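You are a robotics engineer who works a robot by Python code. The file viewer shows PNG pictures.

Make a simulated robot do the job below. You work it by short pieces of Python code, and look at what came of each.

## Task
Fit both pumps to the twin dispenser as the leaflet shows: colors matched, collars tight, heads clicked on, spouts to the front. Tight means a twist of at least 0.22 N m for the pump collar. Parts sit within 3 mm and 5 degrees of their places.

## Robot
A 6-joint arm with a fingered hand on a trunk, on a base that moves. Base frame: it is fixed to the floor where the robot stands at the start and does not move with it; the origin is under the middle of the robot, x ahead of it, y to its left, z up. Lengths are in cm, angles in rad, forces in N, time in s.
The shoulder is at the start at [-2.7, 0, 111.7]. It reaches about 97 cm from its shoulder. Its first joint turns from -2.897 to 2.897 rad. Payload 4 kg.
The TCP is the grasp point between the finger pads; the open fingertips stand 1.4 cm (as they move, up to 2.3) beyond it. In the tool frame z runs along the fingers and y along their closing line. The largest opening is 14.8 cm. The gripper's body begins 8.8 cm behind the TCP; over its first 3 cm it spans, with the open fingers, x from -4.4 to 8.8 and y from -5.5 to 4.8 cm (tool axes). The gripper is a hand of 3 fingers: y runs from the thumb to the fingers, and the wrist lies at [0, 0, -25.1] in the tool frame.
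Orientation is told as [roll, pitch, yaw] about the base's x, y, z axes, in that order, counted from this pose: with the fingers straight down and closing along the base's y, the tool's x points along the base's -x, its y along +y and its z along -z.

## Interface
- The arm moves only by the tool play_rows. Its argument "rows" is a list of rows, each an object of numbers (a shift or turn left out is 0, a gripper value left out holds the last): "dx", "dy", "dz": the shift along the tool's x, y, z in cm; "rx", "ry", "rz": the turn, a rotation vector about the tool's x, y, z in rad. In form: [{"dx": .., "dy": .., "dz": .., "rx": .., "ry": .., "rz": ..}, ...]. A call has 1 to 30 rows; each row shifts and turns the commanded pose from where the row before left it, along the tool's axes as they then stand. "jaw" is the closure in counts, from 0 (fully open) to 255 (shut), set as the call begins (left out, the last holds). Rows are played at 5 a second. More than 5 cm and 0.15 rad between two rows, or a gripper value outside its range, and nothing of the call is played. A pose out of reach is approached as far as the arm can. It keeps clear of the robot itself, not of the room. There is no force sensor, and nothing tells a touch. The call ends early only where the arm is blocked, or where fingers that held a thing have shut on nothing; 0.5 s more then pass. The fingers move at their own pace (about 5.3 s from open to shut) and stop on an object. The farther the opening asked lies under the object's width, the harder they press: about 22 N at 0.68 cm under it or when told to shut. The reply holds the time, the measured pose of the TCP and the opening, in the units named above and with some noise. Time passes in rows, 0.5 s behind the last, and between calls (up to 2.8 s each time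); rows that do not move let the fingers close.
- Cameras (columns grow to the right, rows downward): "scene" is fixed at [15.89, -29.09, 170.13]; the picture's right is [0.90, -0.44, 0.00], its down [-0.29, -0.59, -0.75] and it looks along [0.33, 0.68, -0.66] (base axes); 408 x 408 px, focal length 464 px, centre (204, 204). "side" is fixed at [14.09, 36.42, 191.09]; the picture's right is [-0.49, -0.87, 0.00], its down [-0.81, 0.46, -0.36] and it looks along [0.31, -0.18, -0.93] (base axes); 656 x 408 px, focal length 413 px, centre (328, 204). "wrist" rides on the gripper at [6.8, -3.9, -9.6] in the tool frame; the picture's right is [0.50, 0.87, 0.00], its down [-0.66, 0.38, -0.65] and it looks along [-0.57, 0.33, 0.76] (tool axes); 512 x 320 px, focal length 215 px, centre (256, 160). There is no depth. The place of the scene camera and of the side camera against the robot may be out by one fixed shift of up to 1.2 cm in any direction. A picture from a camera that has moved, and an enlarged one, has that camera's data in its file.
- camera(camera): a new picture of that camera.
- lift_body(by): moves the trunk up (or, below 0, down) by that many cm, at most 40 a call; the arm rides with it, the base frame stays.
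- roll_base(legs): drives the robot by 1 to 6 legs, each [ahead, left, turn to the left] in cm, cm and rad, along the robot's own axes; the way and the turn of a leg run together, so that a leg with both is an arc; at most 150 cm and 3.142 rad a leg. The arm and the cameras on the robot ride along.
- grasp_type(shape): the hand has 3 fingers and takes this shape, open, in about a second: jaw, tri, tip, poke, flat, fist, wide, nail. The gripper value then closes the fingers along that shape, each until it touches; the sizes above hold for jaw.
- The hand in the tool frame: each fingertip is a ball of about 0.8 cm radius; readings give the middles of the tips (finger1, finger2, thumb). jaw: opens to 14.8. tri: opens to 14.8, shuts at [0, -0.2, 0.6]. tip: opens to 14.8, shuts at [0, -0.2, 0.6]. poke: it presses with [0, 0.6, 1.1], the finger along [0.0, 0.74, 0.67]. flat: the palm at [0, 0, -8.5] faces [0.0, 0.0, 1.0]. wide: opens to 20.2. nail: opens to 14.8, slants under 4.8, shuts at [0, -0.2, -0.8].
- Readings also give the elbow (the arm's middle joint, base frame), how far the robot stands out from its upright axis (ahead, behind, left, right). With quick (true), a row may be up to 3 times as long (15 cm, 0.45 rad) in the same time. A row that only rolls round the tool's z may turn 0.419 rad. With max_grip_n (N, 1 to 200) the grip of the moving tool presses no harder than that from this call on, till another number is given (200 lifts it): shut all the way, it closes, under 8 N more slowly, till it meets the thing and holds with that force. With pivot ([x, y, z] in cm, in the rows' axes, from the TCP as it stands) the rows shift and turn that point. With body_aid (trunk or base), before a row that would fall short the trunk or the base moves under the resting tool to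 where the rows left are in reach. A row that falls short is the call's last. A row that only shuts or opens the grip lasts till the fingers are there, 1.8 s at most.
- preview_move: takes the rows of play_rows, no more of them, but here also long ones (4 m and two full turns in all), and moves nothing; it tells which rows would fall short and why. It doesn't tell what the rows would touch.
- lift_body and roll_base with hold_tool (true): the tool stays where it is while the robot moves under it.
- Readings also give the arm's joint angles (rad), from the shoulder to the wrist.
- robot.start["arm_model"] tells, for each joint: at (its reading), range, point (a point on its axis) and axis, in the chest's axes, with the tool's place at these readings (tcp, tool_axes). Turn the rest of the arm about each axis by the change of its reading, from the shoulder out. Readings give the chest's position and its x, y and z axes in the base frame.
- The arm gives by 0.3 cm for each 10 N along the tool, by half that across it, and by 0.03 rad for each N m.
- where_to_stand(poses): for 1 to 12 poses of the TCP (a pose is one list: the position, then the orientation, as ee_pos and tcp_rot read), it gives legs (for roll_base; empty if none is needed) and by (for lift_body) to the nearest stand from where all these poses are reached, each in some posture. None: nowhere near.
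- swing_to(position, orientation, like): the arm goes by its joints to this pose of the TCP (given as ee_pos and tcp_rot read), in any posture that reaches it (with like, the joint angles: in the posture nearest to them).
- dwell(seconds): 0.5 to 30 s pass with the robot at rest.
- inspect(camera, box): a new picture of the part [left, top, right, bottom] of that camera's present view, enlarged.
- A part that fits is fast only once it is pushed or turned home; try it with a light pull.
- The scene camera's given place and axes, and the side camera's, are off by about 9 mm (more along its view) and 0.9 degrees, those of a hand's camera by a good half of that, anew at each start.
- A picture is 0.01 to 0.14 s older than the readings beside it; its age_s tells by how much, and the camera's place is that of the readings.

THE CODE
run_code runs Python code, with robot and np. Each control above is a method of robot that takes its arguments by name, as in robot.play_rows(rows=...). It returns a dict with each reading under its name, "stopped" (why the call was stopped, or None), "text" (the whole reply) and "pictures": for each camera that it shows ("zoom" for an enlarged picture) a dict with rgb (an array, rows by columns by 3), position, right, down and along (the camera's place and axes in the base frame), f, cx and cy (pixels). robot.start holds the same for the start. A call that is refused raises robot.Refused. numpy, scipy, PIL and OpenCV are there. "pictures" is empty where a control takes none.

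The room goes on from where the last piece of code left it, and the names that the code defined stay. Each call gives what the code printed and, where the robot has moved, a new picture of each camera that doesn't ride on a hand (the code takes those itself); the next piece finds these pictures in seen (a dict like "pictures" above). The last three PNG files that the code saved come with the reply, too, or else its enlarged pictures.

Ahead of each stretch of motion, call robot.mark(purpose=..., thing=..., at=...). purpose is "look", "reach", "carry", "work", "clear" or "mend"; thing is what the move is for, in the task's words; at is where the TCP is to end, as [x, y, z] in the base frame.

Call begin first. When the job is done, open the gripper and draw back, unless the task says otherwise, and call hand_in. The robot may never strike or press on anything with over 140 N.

Request:
begin()

```text
The code runs in /workdir/runs/start0.
time: 0.0
ee_pos: [21.38, 36.43, 130.24]
tcp_rot: [0.001, -0.001, 0.0]
gripper_width: 14.8
shape: jaw
fingertips: [[7.1, 4.16, 0.63], [-7.06, 4.06, 0.58], [0.02, -8.18, 0.65]]
joint angles: [-1.119, 0.087, 0.0, 1.312, -0.127, 1.679, -0.469]
elbow: [5.49, 6.24, 147.95]
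trunk travel left (down, up): [-26.7, 5.0]
robot x, y, heading: [-0.09, 0.08, -0.006]
stands out: [29.6, 28.3, 41.7, 26.0]
chest position: [-5.63, 0.14, 112.05]
chest axes: [[0.9901, 0.0, -0.1403], [0.0, 1.0, 0.0], [0.1403, 0.0, 0.9901]]
at 0 s; pictures: scene, side
```

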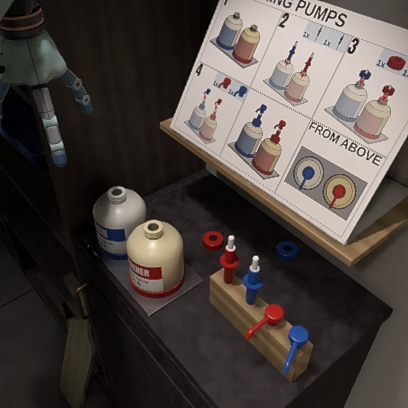

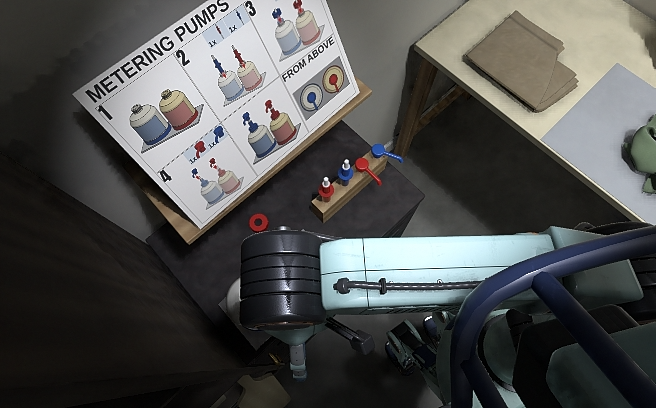

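```python
from PIL import Image
print(robot.start.keys())
print(robot.start['arm_model'])
def zoom(cam, box, name, scale=None):
    r = robot.inspect(camera=cam, box=box)
    p = r['pictures']['zoom']
    im = Image.fromarray(p['rgb'])
    print(name, p['rgb'].shape, {k:v for k,v in p.items() if k!='rgb'})
    if scale: im = im.resize((im.width*scale, im.height*scale), Image.LANCZOS)
    im.save(name)
    return p
z1=zoom('side',[70,0,370,240],'a.png')
z2=zoom('scene',[170,0,408,240],'b.png')
z3=zoom('scene',[80,170,320,400],'c.png')
```

```text
dict_keys(['stopped', 'text', 'time', 'ee_pos', 'tcp_rot', 'gripper_width', 'shape', 'fingertips', 'joint angles', 'elbow', 'trunk travel left (down, up)', 'robot x, y, heading', 'stands out', 'chest position', 'chest axes', 'pictures', 'arm_model'])
{'at': [-1.11945, 0.08779, 0.0, 1.31284, -0.12793, 1.67831, -0.4688], 'range': [[-2.86234, 2.86234], [-1.46608, 2.05949], [0.0, 0.0], [0.03491, 2.56563], [-2.86234, 2.86234], [-2.00713, 2.00713], [-3.00197, 3.00197]], 'point': [[3.0, 0.0, -16.75], [3.0, 0.0, 0.0], [3.43, 0.89, 11.19], [6.08, 6.36, 36.96], [10.56, 15.59, 42.58], [20.66, 36.43, 46.56], [21.64, 36.43, 39.63]], 'axis': [[0.0, 0.0, -1.0], [-0.8999, 0.4361, 0.0], [0.0, 0.0, 0.0], [-0.8999, 0.4361, 0.0], [0.4298, 0.8869, 0.1694], [-0.8831, 0.452, -0.1257], [0.1408, -0.0002, -0.99]], 'slides': [False, False, False, False, False, False, False], 'tcp': [24.19, 36.43, 21.74], 'tool_axes': [[-0.99, 0.0003, -0.1408], [0.0003, 1.0, -0.0002], [0.1408, -0.0002, -0.99]]}
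a.png (408, 656, 3) {'position': array([ 14.09,  36.42, 191.09]), 'right': array([-0.4949, -0.8689,  0.    ]), 'down': array([-0.8116,  0.4623, -0.3572]), 'along': array([ 0.3104, -0.1768, -0.934 ]), 'f': 701.4, 'cx': 511.6, 'cy': 346.8, 'age_s': 0.048}
b.png (408, 408, 3) {'position': array([ 15.89, -29.09, 170.13]), 'right': array([ 0.8999, -0.4361,  0.    ]), 'down': array([-0.2875, -0.5934, -0.7518]), 'along': array([ 0.3278,  0.6766, -0.6593]), 'f': 788.5, 'cx': 61.2, 'cy': 346.8, 'age_s': 0.031}
c.png (408, 408, 3) {'position': array([ 15.89, -29.09, 170.13]), 'right': array([ 0.8999, -0.4361,  0.    ]), 'down': array([-0.2875, -0.5934, -0.7518]), 'along': array([ 0.3278,  0.6766, -0.6593]), 'f': 788.5, 'cx': 210.8, 'cy': 66.3, 'age_s': 0.031}
at 0 s; pictures: a.png, b.png, c.png
```

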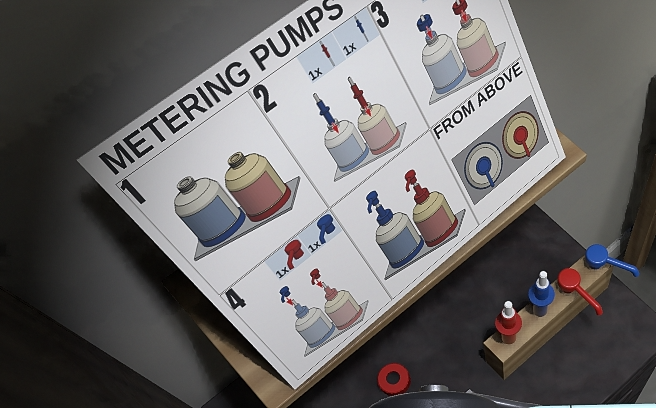

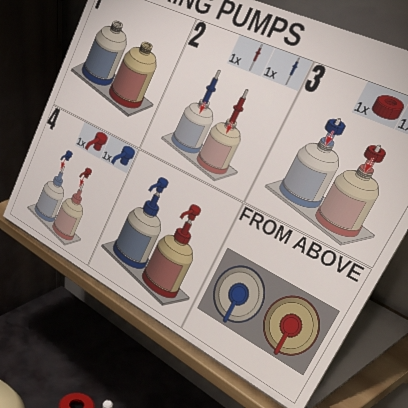

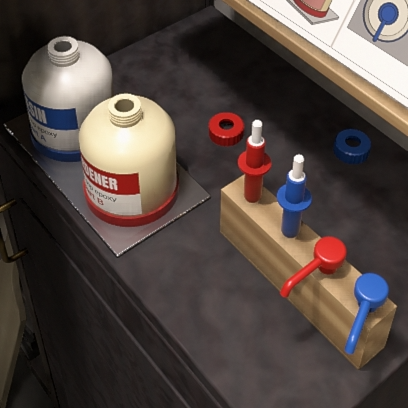

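```python
z1=zoom('scene',[255,10,355,110],'a.png',2)
z2=zoom('scene',[318,30,408,150],'b.png',2)
z3=zoom('scene',[275,110,395,230],'c.png',2)
```

```text
a.png (408, 408, 3) {'position': array([ 15.89, -29.09, 170.13]), 'right': array([ 0.8999, -0.4361,  0.    ]), 'down': array([-0.2875, -0.5934, -0.7518]), 'along': array([ 0.3278,  0.6766, -0.6593]), 'f': 1892.4, 'cx': -208.1, 'cy': 791.5, 'age_s': 0.031}
b.png (408, 408, 3) {'position': array([ 15.89, -29.09, 170.13]), 'right': array([ 0.8999, -0.4361,  0.    ]), 'down': array([-0.2875, -0.5934, -0.7518]), 'along': array([ 0.3278,  0.6766, -0.6593]), 'f': 1577.0, 'cx': -285.6, 'cy': 591.6, 'age_s': 0.031}
c.png (408, 408, 3) {'position': array([ 15.89, -29.09, 170.13]), 'right': array([ 0.8999, -0.4361,  0.    ]), 'down': array([-0.2875, -0.5934, -0.7518]), 'along': array([ 0.3278,  0.6766, -0.6593]), 'f': 1577.0, 'cx': -241.4, 'cy': 319.6, 'age_s': 0.031}
at 0 s; pictures: a.png, b.png, c.png
```

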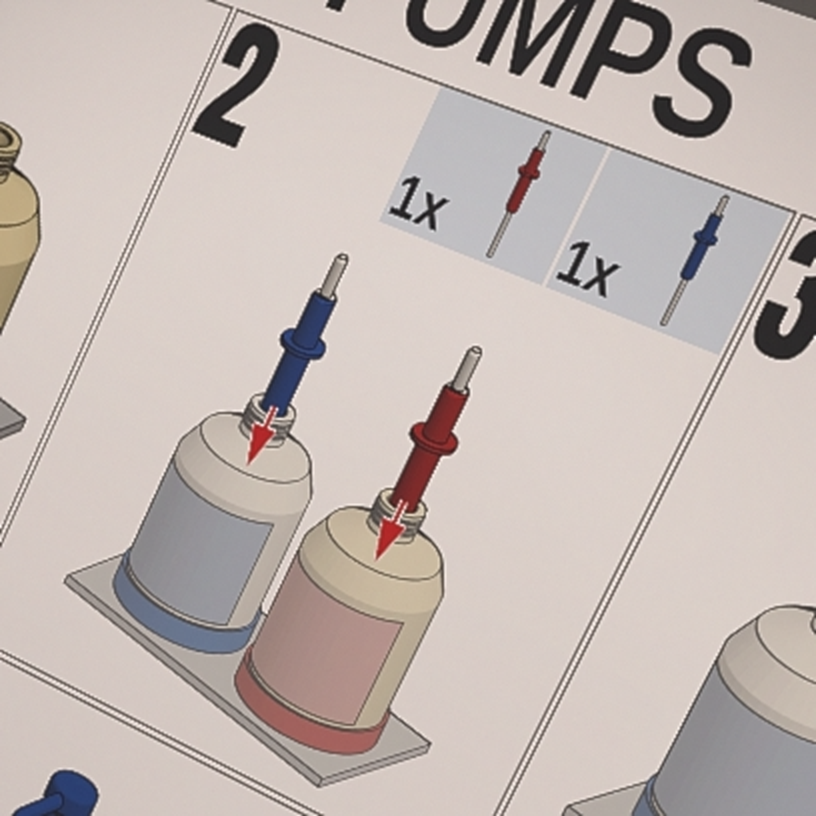

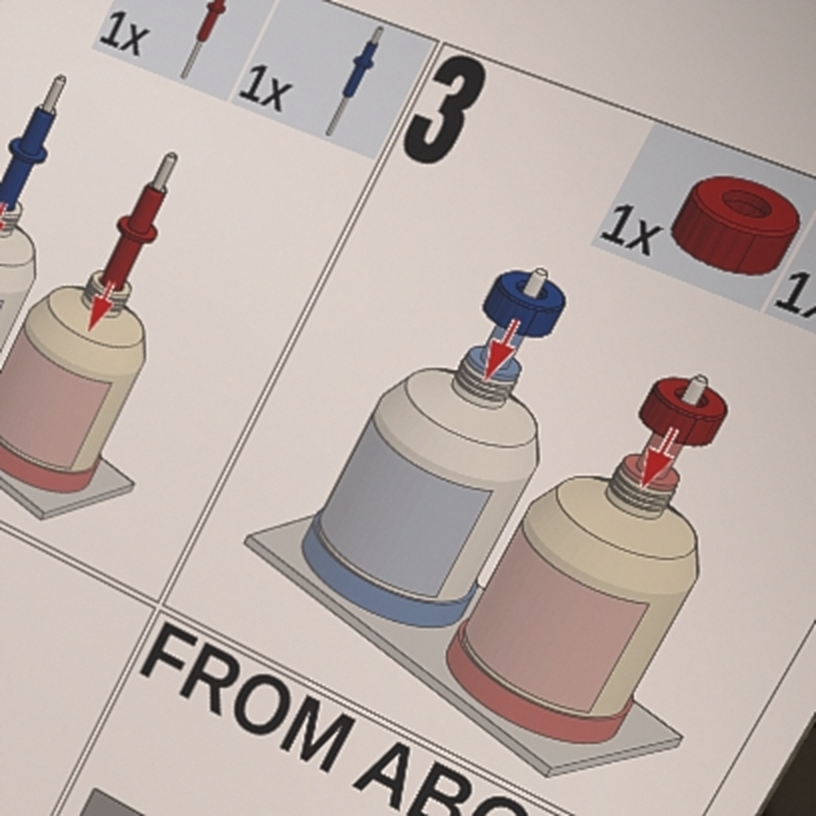

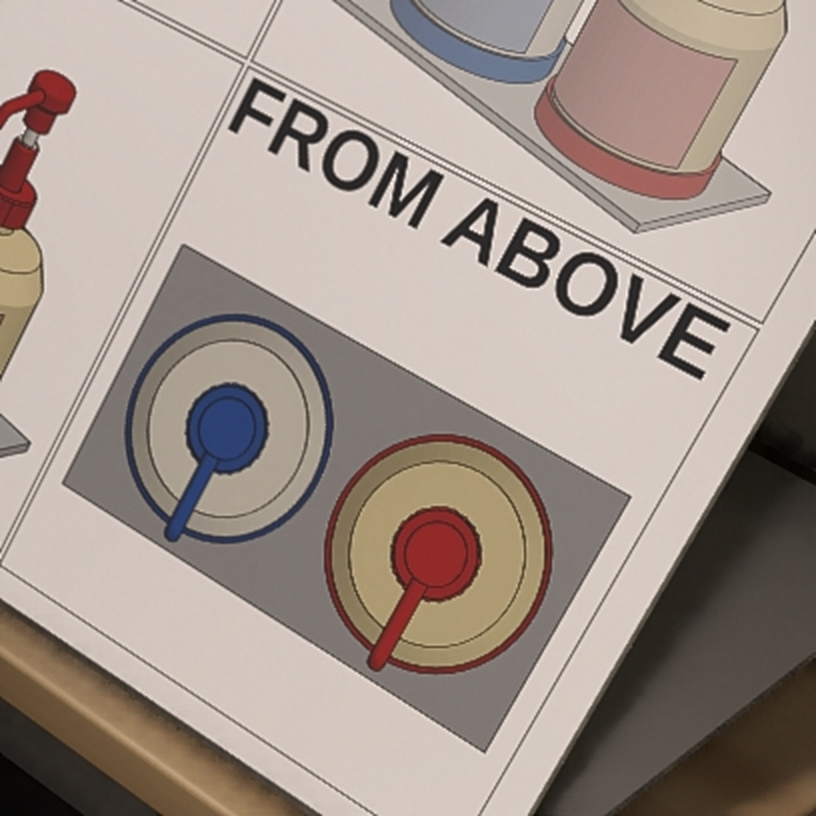

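```python
z1=zoom('scene',[170,55,265,150],'a.png',2)
z2=zoom('scene',[220,90,315,185],'b.png',2)
z3=zoom('side',[240,0,370,130],'c.png',2)
```

```text
a.png (408, 408, 3) {'position': array([ 15.89, -29.09, 170.13]), 'right': array([ 0.8999, -0.4361,  0.    ]), 'down': array([-0.2875, -0.5934, -0.7518]), 'along': array([ 0.3278,  0.6766, -0.6593]), 'f': 1992.0, 'cx': 146.0, 'cy': 639.9, 'age_s': 0.031}
b.png (408, 408, 3) {'position': array([ 15.89, -29.09, 170.13]), 'right': array([ 0.8999, -0.4361,  0.    ]), 'down': array([-0.2875, -0.5934, -0.7518]), 'along': array([ 0.3278,  0.6766, -0.6593]), 'f': 1992.0, 'cx': -68.7, 'cy': 489.6, 'age_s': 0.031}
c.png (408, 656, 3) {'position': array([ 14.09,  36.42, 191.09]), 'right': array([-0.4949, -0.8689,  0.    ]), 'down': array([-0.8116,  0.4623, -0.3572]), 'along': array([ 0.3104, -0.1768, -0.934 ]), 'f': 1295.0, 'cx': 400.2, 'cy': 640.2, 'age_s': 0.048}
at 0 s; pictures: a.png, b.png, c.png
```

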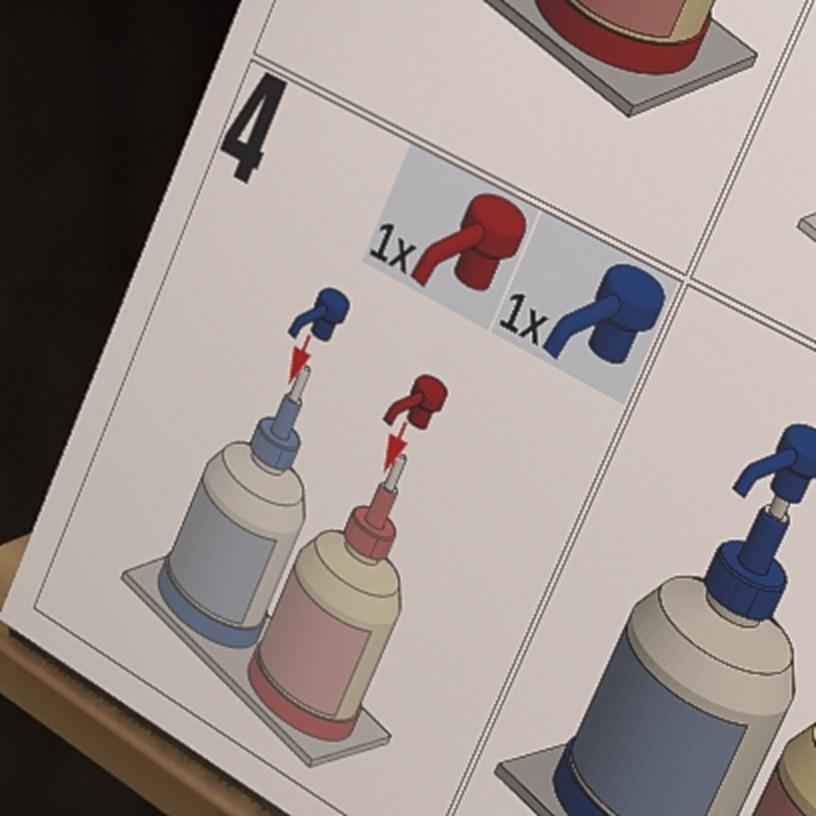

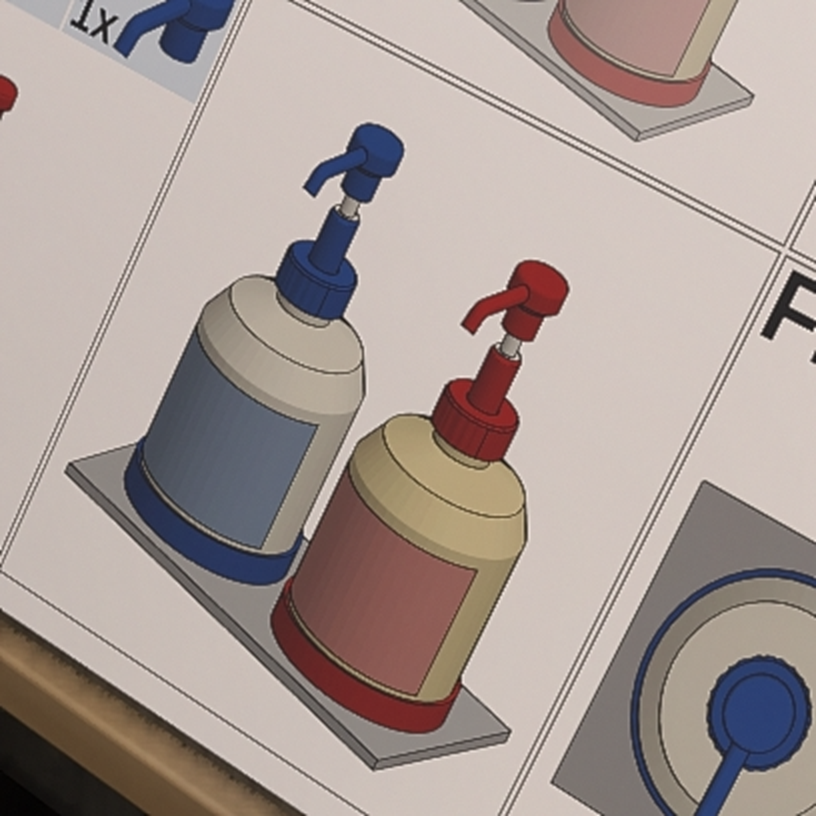

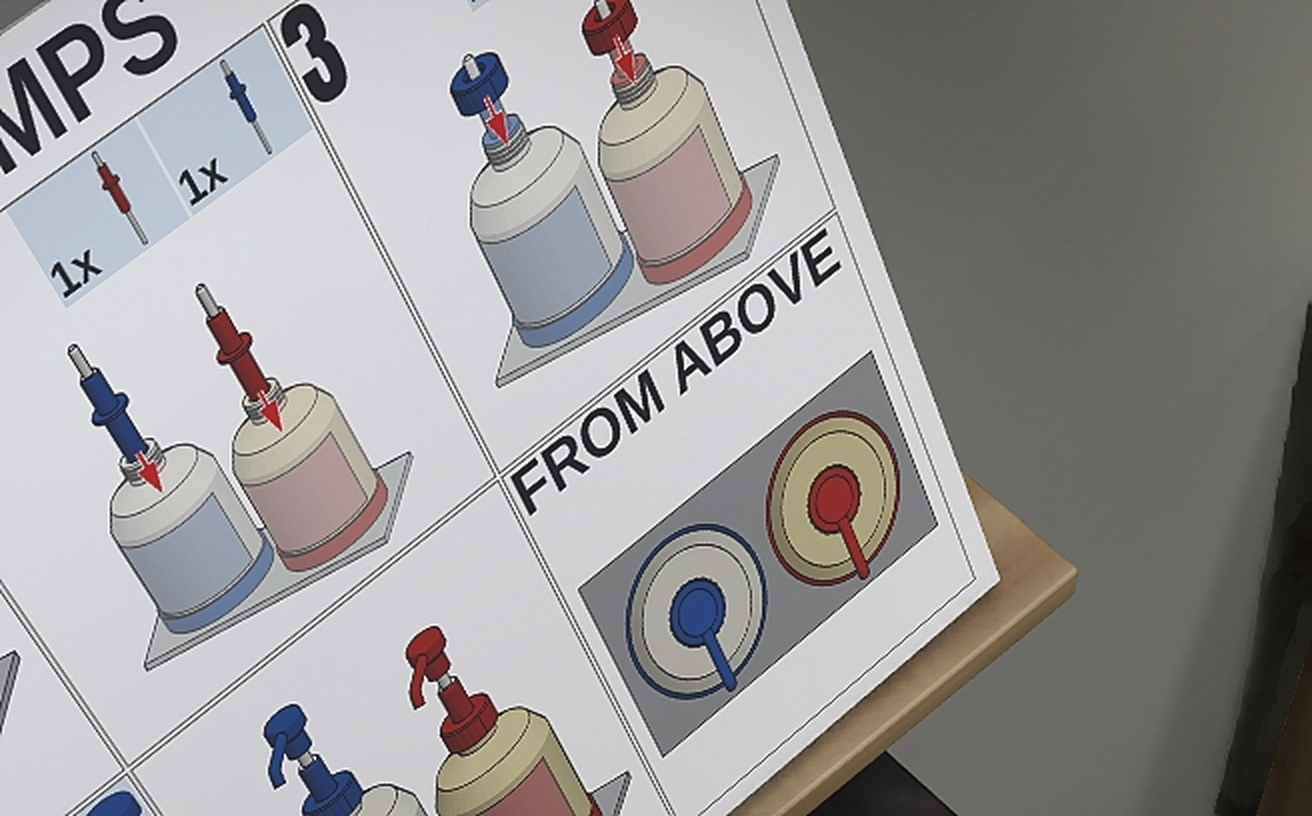

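```python
z1=zoom('scene',[85,175,215,320],'a.png',2)
z2=zoom('scene',[195,220,305,330],'b.png',2)
z3=zoom('scene',[230,290,325,385],'c.png',2)
```

```text
a.png (408, 408, 3) {'position': array([ 15.89, -29.09, 170.13]), 'right': array([ 0.8999, -0.4361,  0.    ]), 'down': array([-0.2875, -0.5934, -0.7518]), 'along': array([ 0.3278,  0.6766, -0.6593]), 'f': 1305.1, 'cx': 355.9, 'cy': 81.6, 'age_s': 0.031}
b.png (408, 408, 3) {'position': array([ 15.89, -29.09, 170.13]), 'right': array([ 0.8999, -0.4361,  0.    ]), 'down': array([-0.2875, -0.5934, -0.7518]), 'along': array([ 0.3278,  0.6766, -0.6593]), 'f': 1720.4, 'cx': 33.4, 'cy': -59.3, 'age_s': 0.031}
c.png (408, 408, 3) {'position': array([ 15.89, -29.09, 170.13]), 'right': array([ 0.8999, -0.4361,  0.    ]), 'down': array([-0.2875, -0.5934, -0.7518]), 'along': array([ 0.3278,  0.6766, -0.6593]), 'f': 1992.0, 'cx': -111.7, 'cy': -369.3, 'age_s': 0.031}
at 0 s; pictures: a.png, b.png, c.png
```

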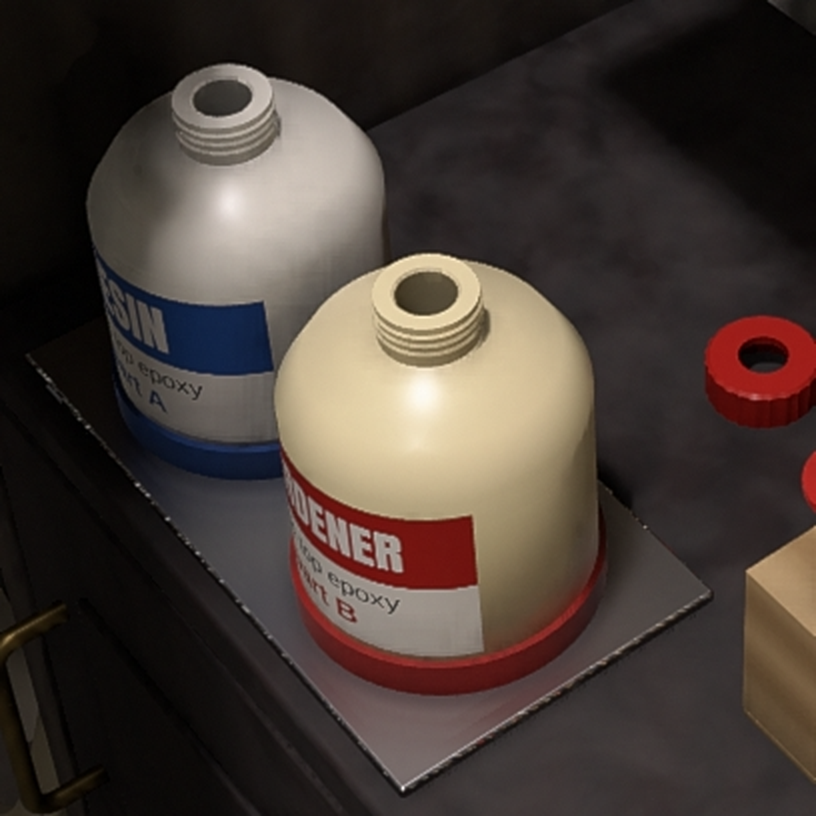

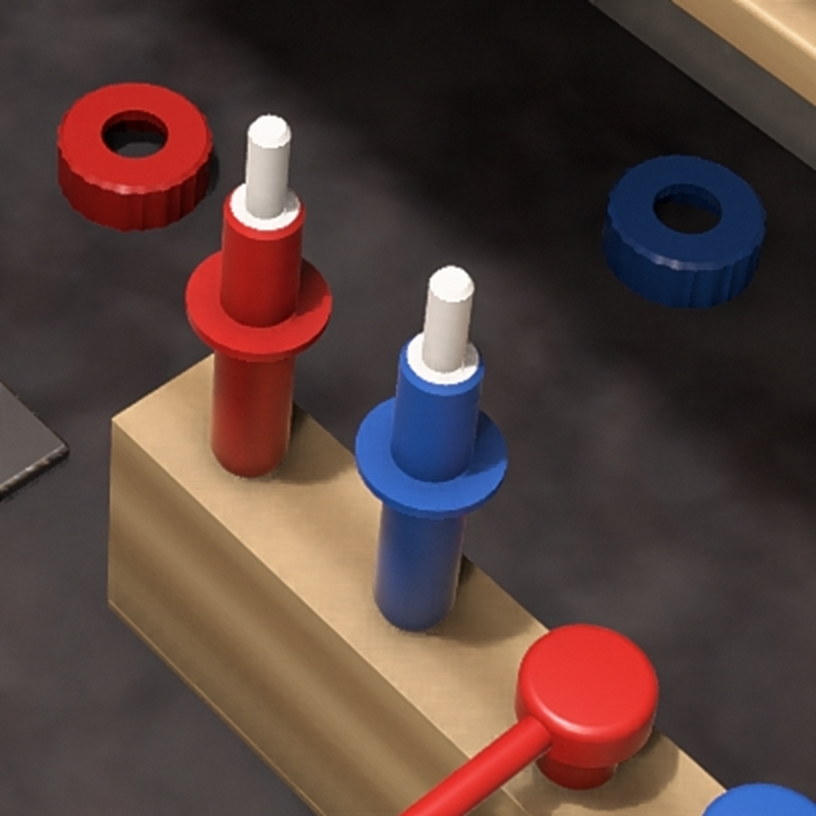

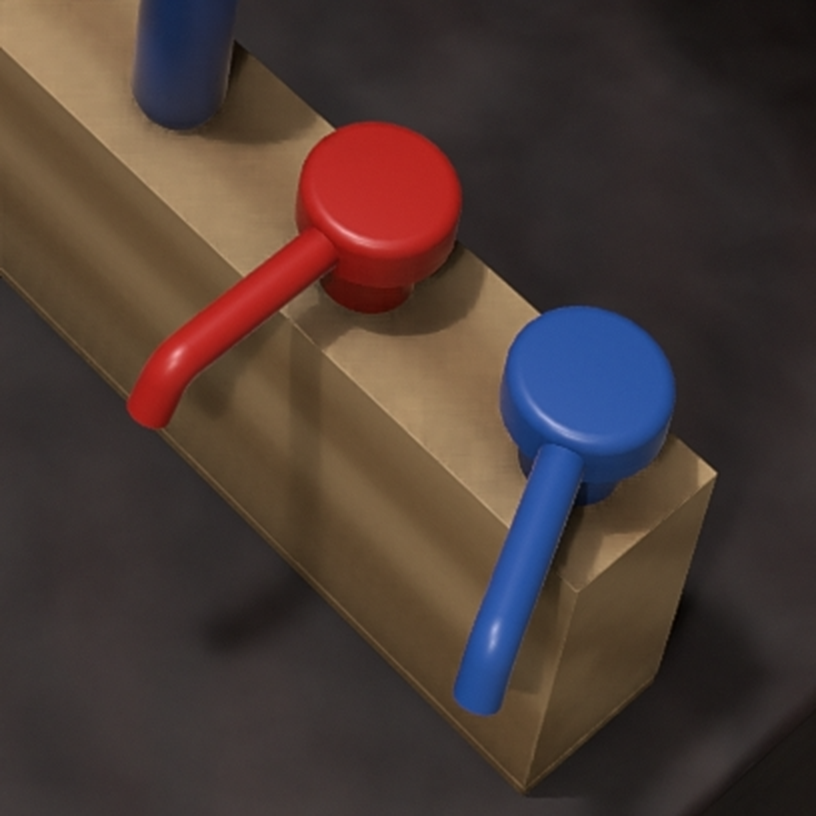

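```python
z1=zoom('side',[295,130,415,230],'a.png',2)
z2=zoom('side',[200,190,400,400],'b.png',2)
r=robot.camera(camera='wrist'); p=r['pictures']['wrist']; Image.fromarray(p['rgb']).resize((1024,640),Image.LANCZOS).save('c.png'); print({k:v for k,v in p.items() if k!='rgb'}); print(r['text'])
```

```text
a.png (408, 656, 3) {'position': array([ 14.09,  36.42, 191.09]), 'right': array([-0.4949, -0.8689,  0.    ]), 'down': array([-0.8116,  0.4623, -0.3572]), 'along': array([ 0.3104, -0.1768, -0.934 ]), 'f': 1683.5, 'cx': 217.8, 'cy': 301.9, 'age_s': 0.048}
b.png (408, 656, 3) {'position': array([ 14.09,  36.42, 191.09]), 'right': array([-0.4949, -0.8689,  0.    ]), 'down': array([-0.8116,  0.4623, -0.3572]), 'along': array([ 0.3104, -0.1768, -0.934 ]), 'f': 801.7, 'cx': 382.4, 'cy': 27.2, 'age_s': 0.048}
{'position': array([ 14.48,  32.51, 139.89]), 'right': array([-0.4985,  0.867 , -0.0011]), 'down': array([0.6553, 0.3776, 0.6542]), 'along': array([ 0.5676,  0.3254, -0.7563]), 'f': 215.4, 'cx': 256.0, 'cy': 160.0, 'age_s': 0.044}
taken
at 0 s; pictures: a.png, b.png, c.png
```

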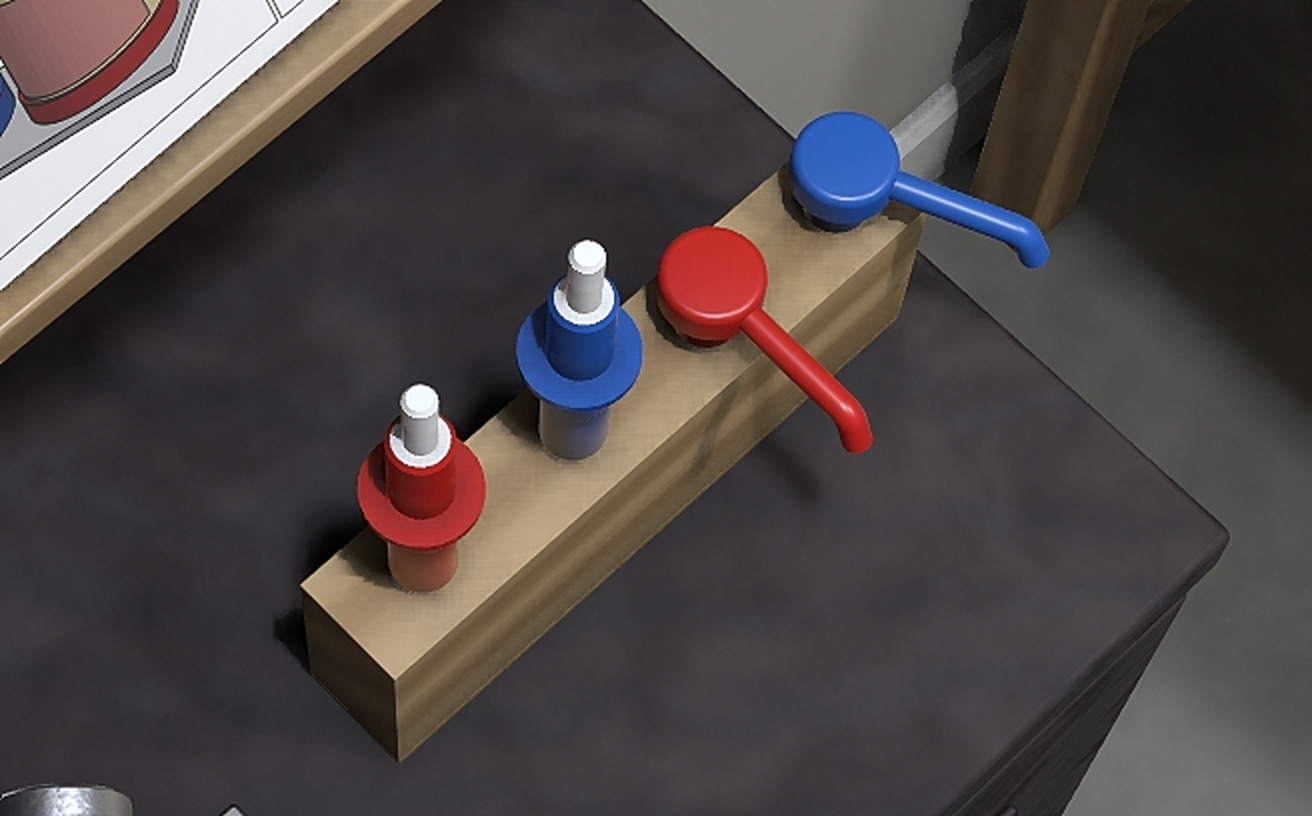

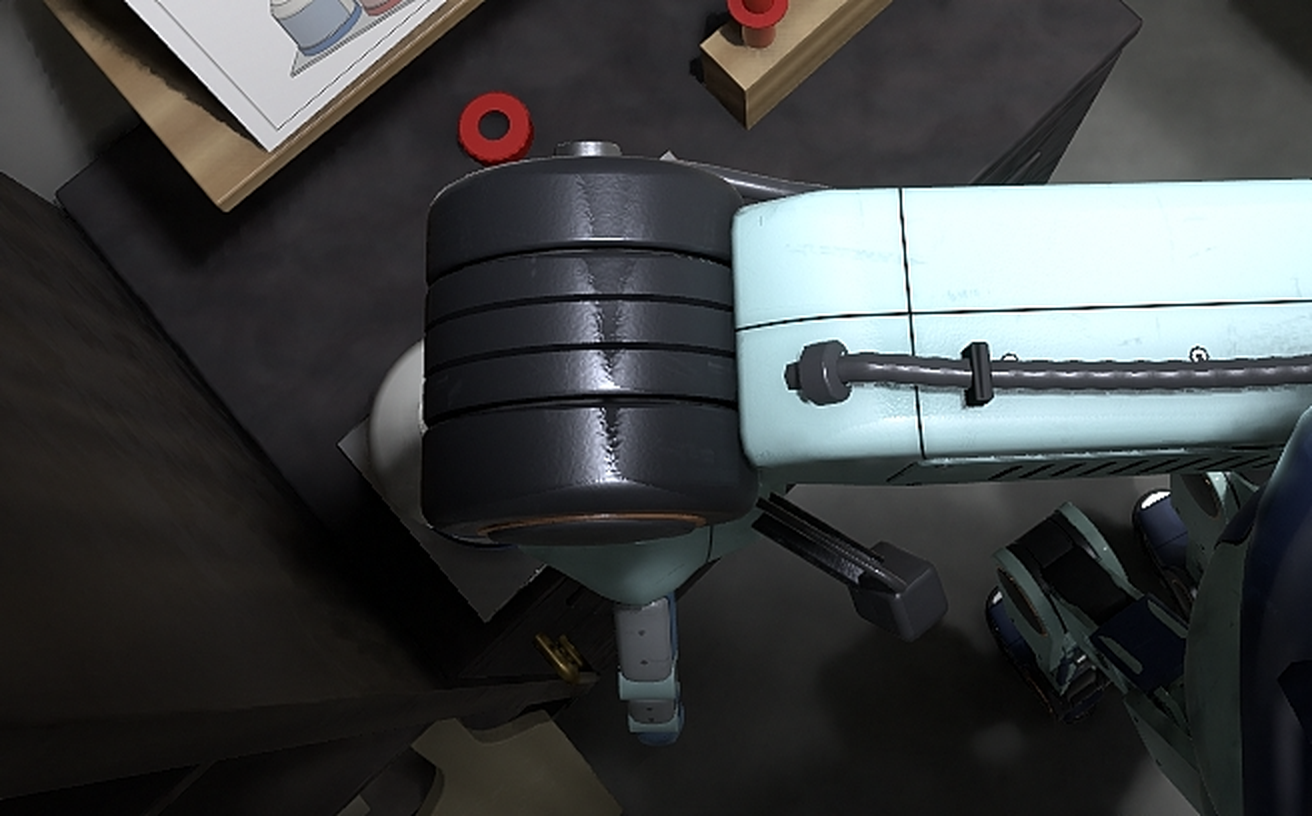

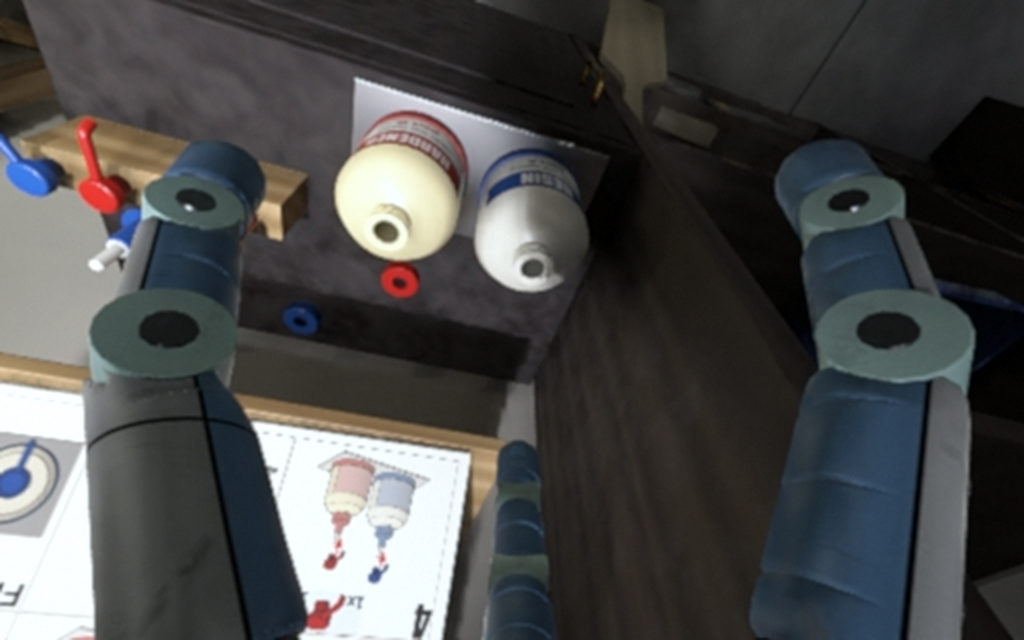

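```python
from scipy.spatial.transform import Rotation as Rot
import cv2
def cam(base, f=None,cx=None,cy=None):
    d={k:np.array(base[k],float) for k in ['position','right','down','along']}
    d['f']=f or base['f']; d['cx']=base['cx'] if cx is None else cx; d['cy']=base['cy'] if cy is None else cy
    return d
def ray(c,u,v,s=1):
    d=c['along']+c['right']*(u/s-c['cx'])/c['f']+c['down']*(v/s-c['cy'])/c['f']
    return np.array(c['position']), d/np.linalg.norm(d)
def tri(*rays):
    A=np.zeros((3,3));b=np.zeros(3)
    for o,d in rays:
        M=np.eye(3)-np.outer(d,d);A+=M;b+=M@o
    x=np.linalg.solve(A,b)
    return x.round(2),[round(float(np.linalg.norm(np.cross(x-o,d))),2) for o,d in rays]
def atz(r,z):
    o,d=r; return (o+d*(z-o[2])/d[2]).round(2)
def proj(c,P):
    P=np.asarray(P,float)-c['position']
    z=P@c['along']
    return np.stack([c['cx']+c['f']*(P@c['right'])/z, c['cy']+c['f']*(P@c['down'])/z],-1)
SC=robot.start['pictures']['scene']; SD=robot.start['pictures']['side']; W0=p
sA=cam(SC,1305.1,355.9,81.6); sB=cam(SC,1720.4,33.4,-59.3); sC=cam(SC,1992.0,-111.7,-369.3)
dA=cam(SD,1683.5,217.8,301.9); dB=cam(SD,801.7,382.4,27.2)
print('red stem',tri(ray(sB,269,130,2),ray(dA,420,399,2)))
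print('blue stem',tri(ray(sB,451,282,2),ray(dA,588,254,2)), tri(ray(sB,451,282,2),ray(dA,588,254,2),ray(W0,96,265,2)))
print('red body top',tri(ray(sB,265,207,2),ray(dA,421,441,2)))
print('red flange',tri(ray(sB,259,301,2),ray(dA,422,488,2)))
print('red base',tri(ray(sB,250,447,2),ray(dA,423,561,2)))
print('red head',tri(ray(sC,380,187,2),ray(dA,712,273,2)))
print('blue head',tri(ray(sC,590,377,2),ray(dA,845,157,2)))
print('rack corner top',tri(ray(sB,113,419,2),ray(dA,397,680,2)))
print('rack corner bot',tri(ray(sB,108,603,2),ray(dA,399,762,2)))
print('rack corner top2',tri(ray(sC,578,592,2),ray(dA,922,217,2)))
print('rack corner bot2',tri(ray(sC,526,792,2),ray(dA,897,320,2)))
print('red collar',tri(ray(sB,135,134,2),ray(dB,495,125,2)),tri(ray(sB,135,134,2),ray(dB,495,125,2),ray(W0,400,283,2)))
print('blue collar',tri(ray(sB,687,209,2),ray(W0,300,320,2)))
print('red neck',tri(ray(sA,427,291,2),ray(W0,385,232,2)))
print('blue neck',tri(ray(sA,222,97,2),ray(W0,533,268,2)))
print('plate corner',tri(ray(sA,403,789,2),ray(W0,356,78,2)))
print('plate corner2',tri(ray(sA,27,356,2),ray(W0,609,156,2),ray(dB,486,621,2)))
print('shelf corner L',tri(ray(SC,160,123),ray(SD,189,243)))
print('shelf corner R',tri(ray(SC,352,260),ray(SD,372,91)))
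print('leaflet corner BL',tri(ray(SC,171,127),ray(SD,201,229)))
print('leaflet corner BR',tri(ray(SC,346,243),ray(SD,359,92)))
print('cab corner',tri(ray(SC,295,408),ray(SD,424,196)))
```

```text
red stem (array([ 44.74,  19.34, 113.35]), [0.19, 0.19])
blue stem (array([ 46.2 ,  13.53, 113.22]), [0.2, 0.2]) (array([ 46.41,  13.78, 112.52]), [0.22, 0.53, 0.4])
red body top (array([ 44.73,  19.33, 110.77]), [0.18, 0.18])
red flange (array([ 44.72,  19.3 , 107.52]), [0.21, 0.21])
red base (array([ 44.72,  19.27, 102.07]), [0.25, 0.25])
red head (array([ 47.49,   8.18, 104.43]), [0.27, 0.27])
blue head (array([ 48.83,   2.83, 104.29]), [0.28, 0.28])
rack corner top (array([ 42.01,  21.66, 101.99]), [0.23, 0.23])
rack corner bot (array([42.  , 21.64, 94.41]), [0.31, 0.31])
rack corner top2 (array([ 47.43,   0.6 , 100.98]), [0.17, 0.17])
rack corner bot2 (array([47.29,  0.44, 93.81]), [0.26, 0.26])
red collar (array([49.6 , 35.41, 96.36]), [0.18, 0.18]) (array([49.72, 35.83, 95.7 ]), [0.1, 0.54, 0.46])
blue collar (array([63.32, 26.53, 94.79]), [0.24, 0.24])
red neck (array([ 34.89,  32.26, 108.67]), [0.03, 0.03])
blue neck (array([ 31.61,  44.37, 109.25]), [0.09, 0.09])
plate corner (array([29.91, 24.25, 93.78]), [0.16, 0.16])
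plate corner2 (array([23.58, 48.93, 95.6 ]), [0.35, 0.17, 0.4])
shelf corner L (array([ 43.33,  48.05, 120.54]), [0.04, 0.04])
shelf corner R (array([ 55.22,   2.45, 119.35]), [0.04, 0.04])
leaflet corner BL (array([ 44.52,  45.13, 120.9 ]), [0.05, 0.05])
leaflet corner BR (array([ 56.08,   5.16, 119.94]), [0.03, 0.03])
cab corner (array([39.6 , -4.28, 96.87]), [4.06, 4.06])
at 0 s; pictures: none, as the robot has not moved
```

```python
import time
def show(p,name,scale=2,gamma=1.0):
    a=p['rgb'] if isinstance(p,dict) else p
    a=(255*(a/255.)**gamma).astype(np.uint8)
    im=Image.fromarray(a); im=im.resize((int(im.width*scale),int(im.height*scale)),Image.LANCZOS); im.save(name)
show(robot.camera(camera='scene')['pictures']['scene'],'a.png',3,0.55)
show(robot.camera(camera='side')['pictures']['side'],'b.png',2,0.55)
show(robot.camera(camera='wrist')['pictures']['wrist'],'c.png',3,0.55)
```

```text
at 0 s; pictures: a.png, b.png, c.png
```

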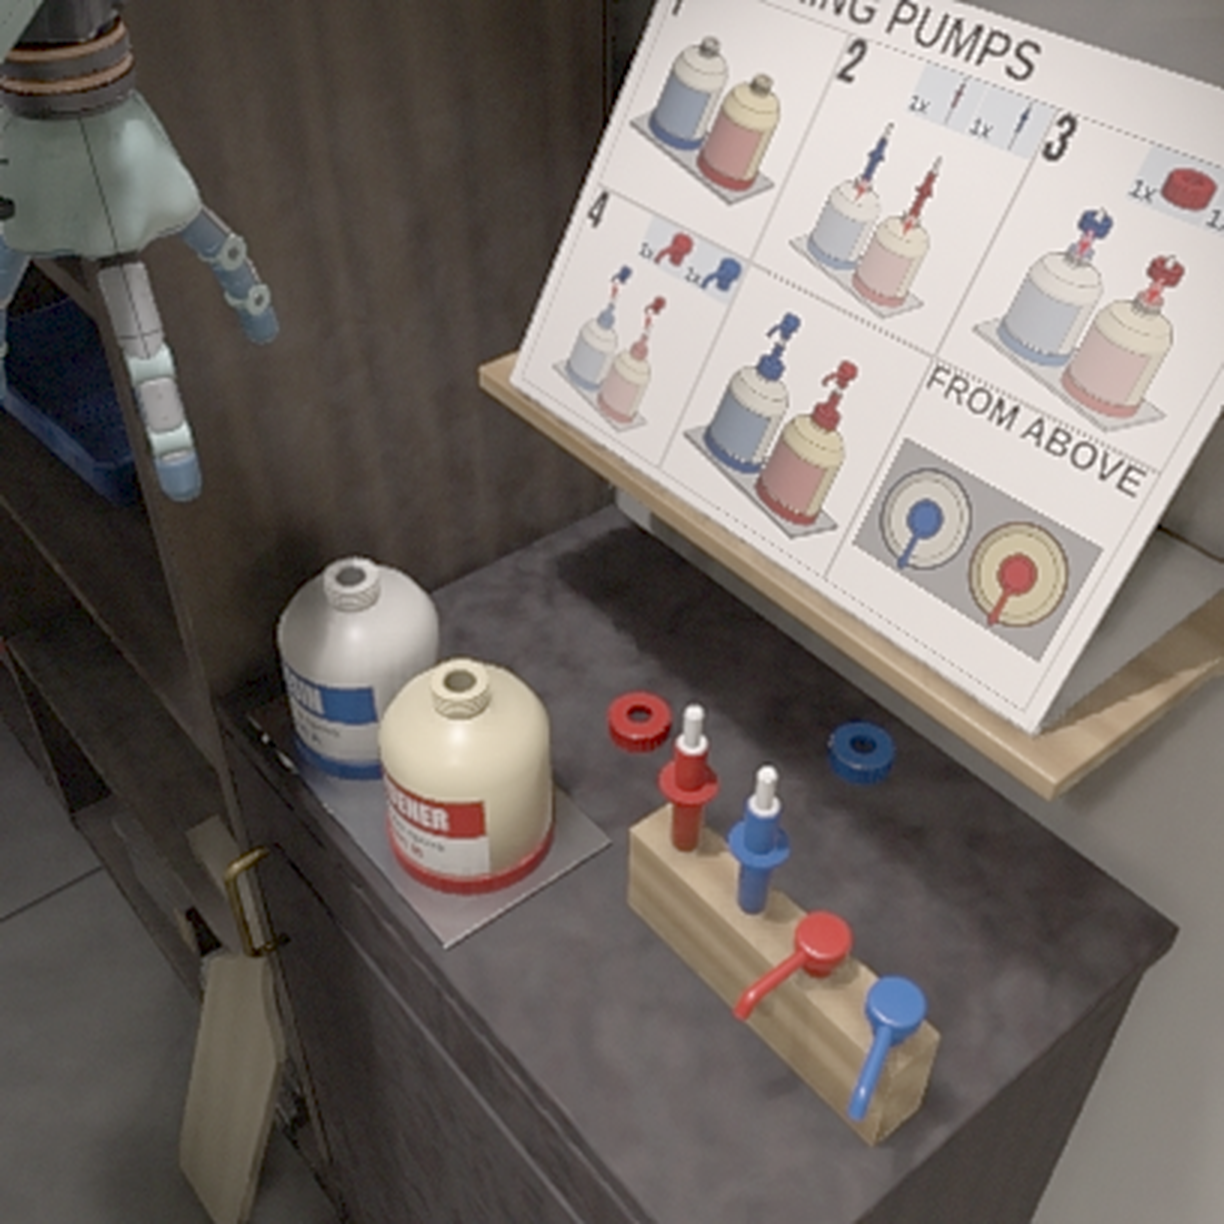

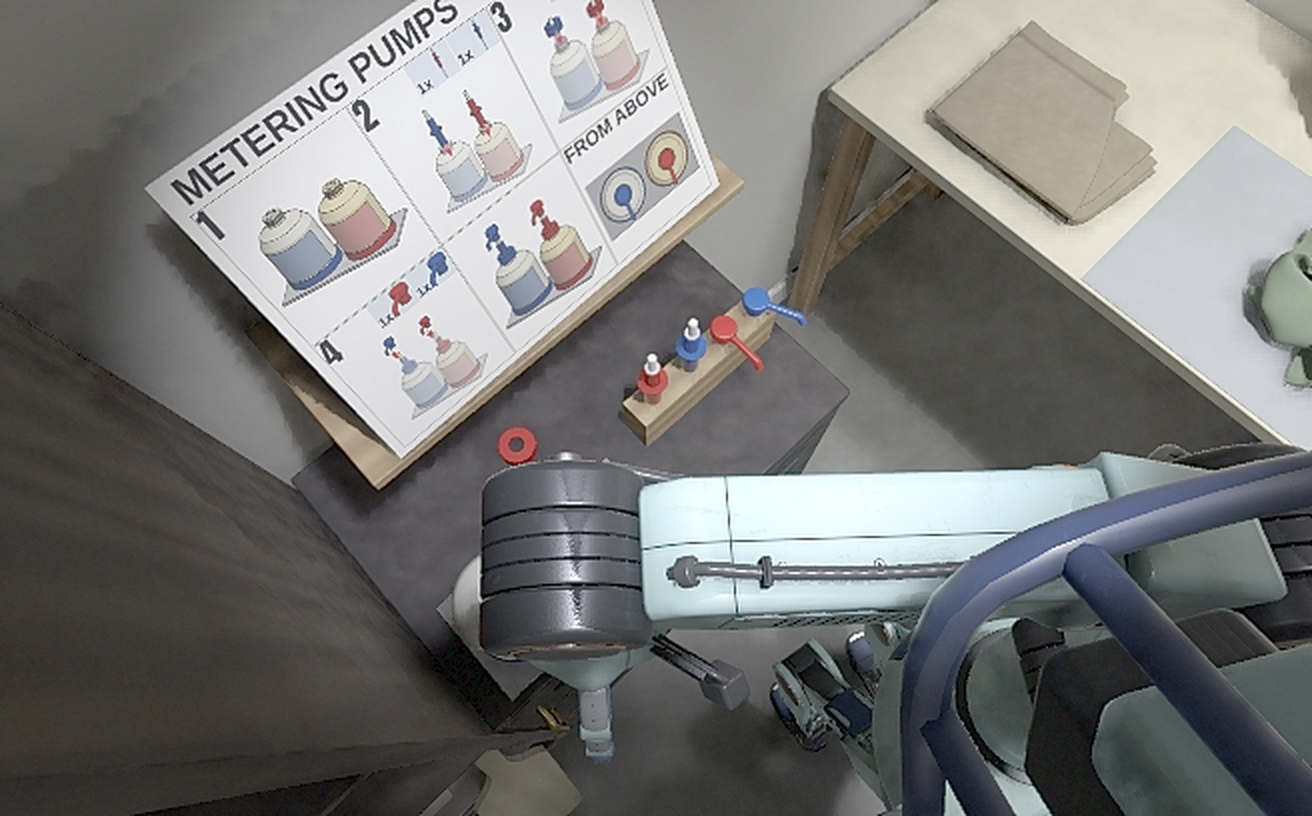

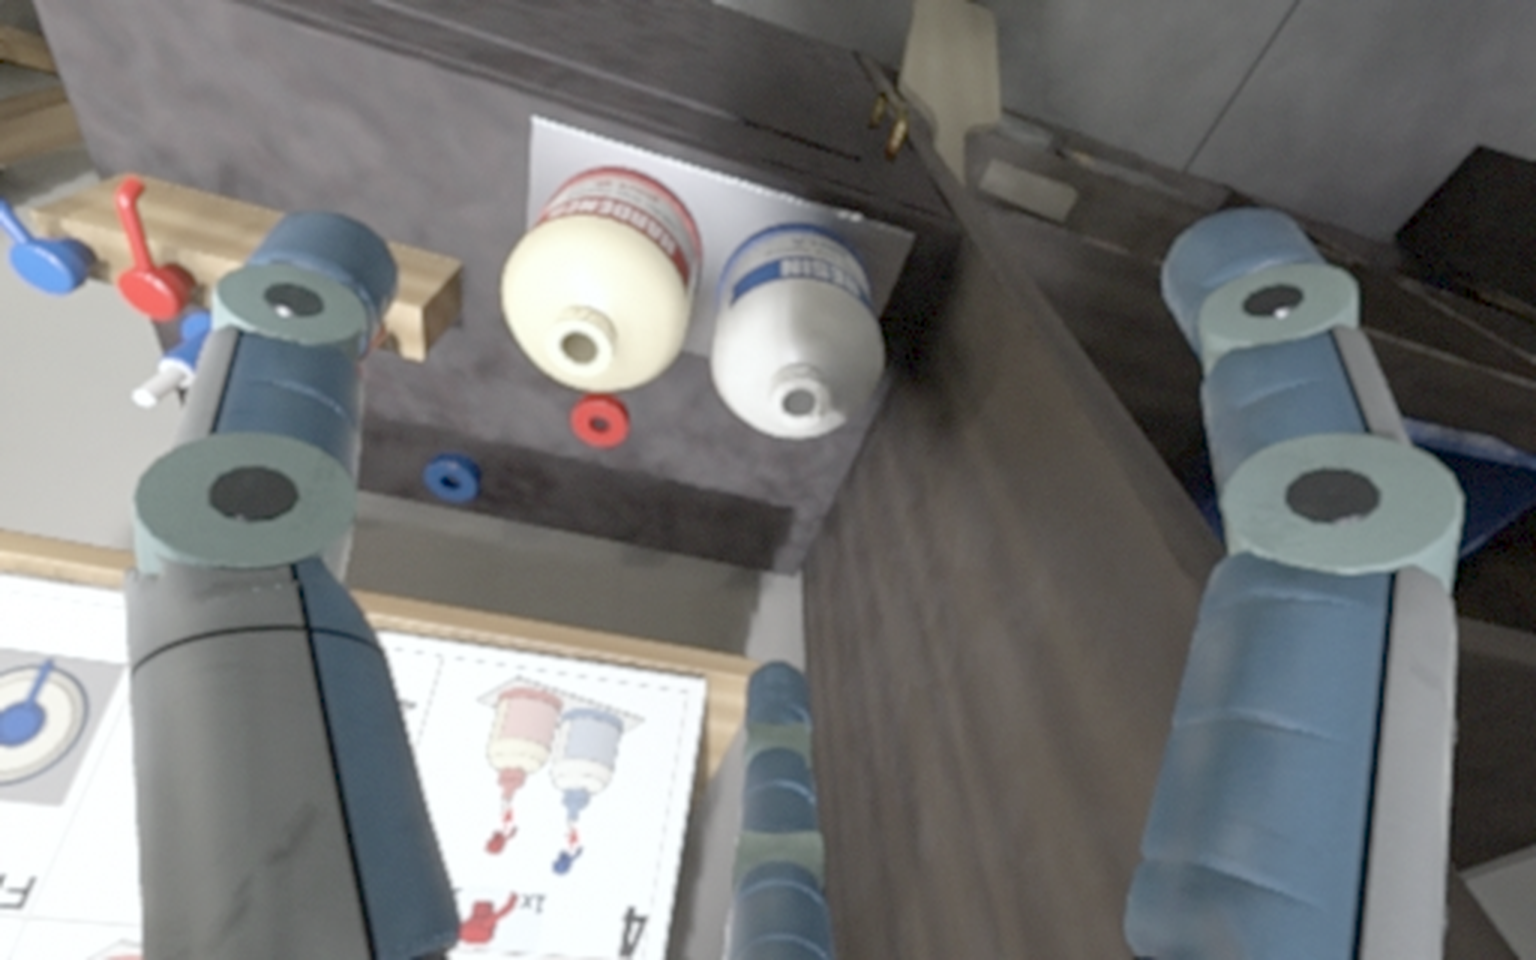

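```python
TH=np.radians(14.5)
U=np.array([np.cos(TH),np.sin(TH),0]);V=np.array([-np.sin(TH),np.cos(TH),0]);Z=np.array([0,0,1.])
def uv(P): P=np.asarray(P); return np.array([P@U,P@V,P[...,2]]).T.round(2)
def xy(u,v,z): return u*U+v*V+z*Z
def T(n,*r):
    x,e=tri(*r); print(n,x,'uv',uv(x),e)
T('cab back-left',ray(SC,615,500,3),ray(SD,293,482,2),ray(W0,795,573,3))
print('cab back right',uv(atz(ray(SC,1177,928,3),94)))
print('cab front right',uv(atz(ray(SD,848,391,2),94)))
T('cab front-left',ray(SC,222,712,3),ray(SD,510,728,2),ray(W0,958,232,3))
T('shelf L top',ray(SC,480,367,3),ray(SD,378,488,2))
T('shelf R top',ray(SC,1057,775,3),ray(SD,744,182,2))
for nm,px in [('L bottom',(480,385)),('R bottom',(1052,798))]:
    o,d=ray(SC,*px,3); t=(54.05-o@U)/(d@U); print(nm,uv(o+t*d))
T('leaflet 2',ray(SC,850,62,3),ray(SD,366,117,2))
T('leaflet 3',ray(SC,1058,140,3),ray(SD,501,17,2))
T('leaflet 4',ray(SC,597,208,3),ray(SD,331,354,2),ray(W0,633,920,3))
# tall unit front edge
for c,px,s in [(SC,(215,690),3),(SC,(135,440),3),(W0,(1225,570),3),(W0,(1000,270),3),(SD,(0,782),2),(SD,(250,758),2),(SD,(0,303),2)]:
    o,d=ray(c,*px,s)
    print([uv(o+d*(vv-o@V)/(d@V)) for vv in (44,45,46,47)])
print('finger tips seen: ',[proj(SC,np.array([21.38,36.43,130.24])+np.array([-a,b,-c]))*3 for a,b,c in robot.start['fingertips']])
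print('finger tips seen: ',[proj(SD,np.array([21.38,36.43,130.24])+np.array([-a,b,-c]))*2 for a,b,c in robot.start['fingertips']+[[6.8,-3.9,-9.6],[0,0,-25.1]]])
print('finger tips seen: ',[proj(W0,np.array([21.38,36.43,130.24])+np.array([-a,b,-c]))*3 for a,b,c in robot.start['fingertips']])
```

```text
cab back-left [59.6  61.38 94.45] uv [73.07 44.5  94.45] [0.84, 0.26, 0.81]
cab back right [ 72.23 -14.18  94.  ]
cab front right [ 34.07 -13.23  94.  ]
cab front-left [21.72 50.9  95.2 ] uv [33.77 43.84 95.2 ] [0.38, 0.54, 0.87]
shelf L top [ 43.25  48.11 120.62] uv [ 53.92  35.75 120.62] [0.16, 0.16]
shelf R top [ 55.19   2.53 119.58] uv [ 54.07 -11.37 119.58] [0.05, 0.05]
L bottom [ 54.05  35.85 119.19]
R bottom [ 54.05 -11.52 118.07]
leaflet 2 [ 60.76  34.28 142.54] uv [ 67.41  17.98 142.54] [0.27, 0.27]
leaflet 3 [ 64.63  21.49 142.3 ] uv [ 67.95   4.62 142.3 ] [0.2, 0.2]
leaflet 4 [ 51.12  45.68 130.55] uv [ 60.93  31.43 130.55] [0.86, 0.29, 0.81]
[array([33.71, 44.  , 96.92]), array([34.05, 45.  , 95.96]), array([34.39, 46.  , 95.  ]), array([34.72, 47.  , 94.04])]
[array([ 32.82,  44.  , 119.81]), array([ 33.15,  45.  , 119.15]), array([ 33.47,  46.  , 118.49]), array([ 33.8 ,  47.  , 117.83])]
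[array([ 32.12,  44.  , 127.71]), array([ 32.74,  45.  , 126.95]), array([ 33.36,  46.  , 126.2 ]), array([ 33.97,  47.  , 125.44])]
[array([ 32.8 ,  44.  , 105.38]), array([ 33.45,  45.  , 103.24]), array([ 34.11,  46.  , 101.1 ]), array([34.77, 47.  , 98.97])]
[array([ 32.84,  44.  , 169.28]), array([ 33.66,  45.  , 167.5 ]), array([ 34.48,  46.  , 165.72]), array([ 35.31,  47.  , 163.94])]
[array([ 32.92,  44.  , 156.05]), array([ 33.75,  45.  , 153.19]), array([ 34.58,  46.  , 150.34]), array([ 35.41,  47.  , 147.48])]
[array([ 68.81,  44.  , 145.39]), array([ 72.56,  45.  , 141.67]), array([ 76.31,  46.  , 137.94]), array([ 80.07,  47.  , 134.22])]
finger tips seen:  [array([  7.94354667, 414.24898156]), array([271.62401707, 353.43074282]), array([196.88831495, 506.16902615])]
finger tips seen:  [array([601.94053809, 753.15514446]), array([512.34702667, 572.44369011]), array([703.25089012, 573.87764555]), array([709.15587094, 680.94360224]), array([572.29131919, 566.7361022 ])]
finger tips seen:  [array([1214.87893948,  241.04717278]), array([766.96837138, 673.56158973]), array([322.20249062, 239.39369838])]
at 0 s; pictures: none, as the robot has not moved
```

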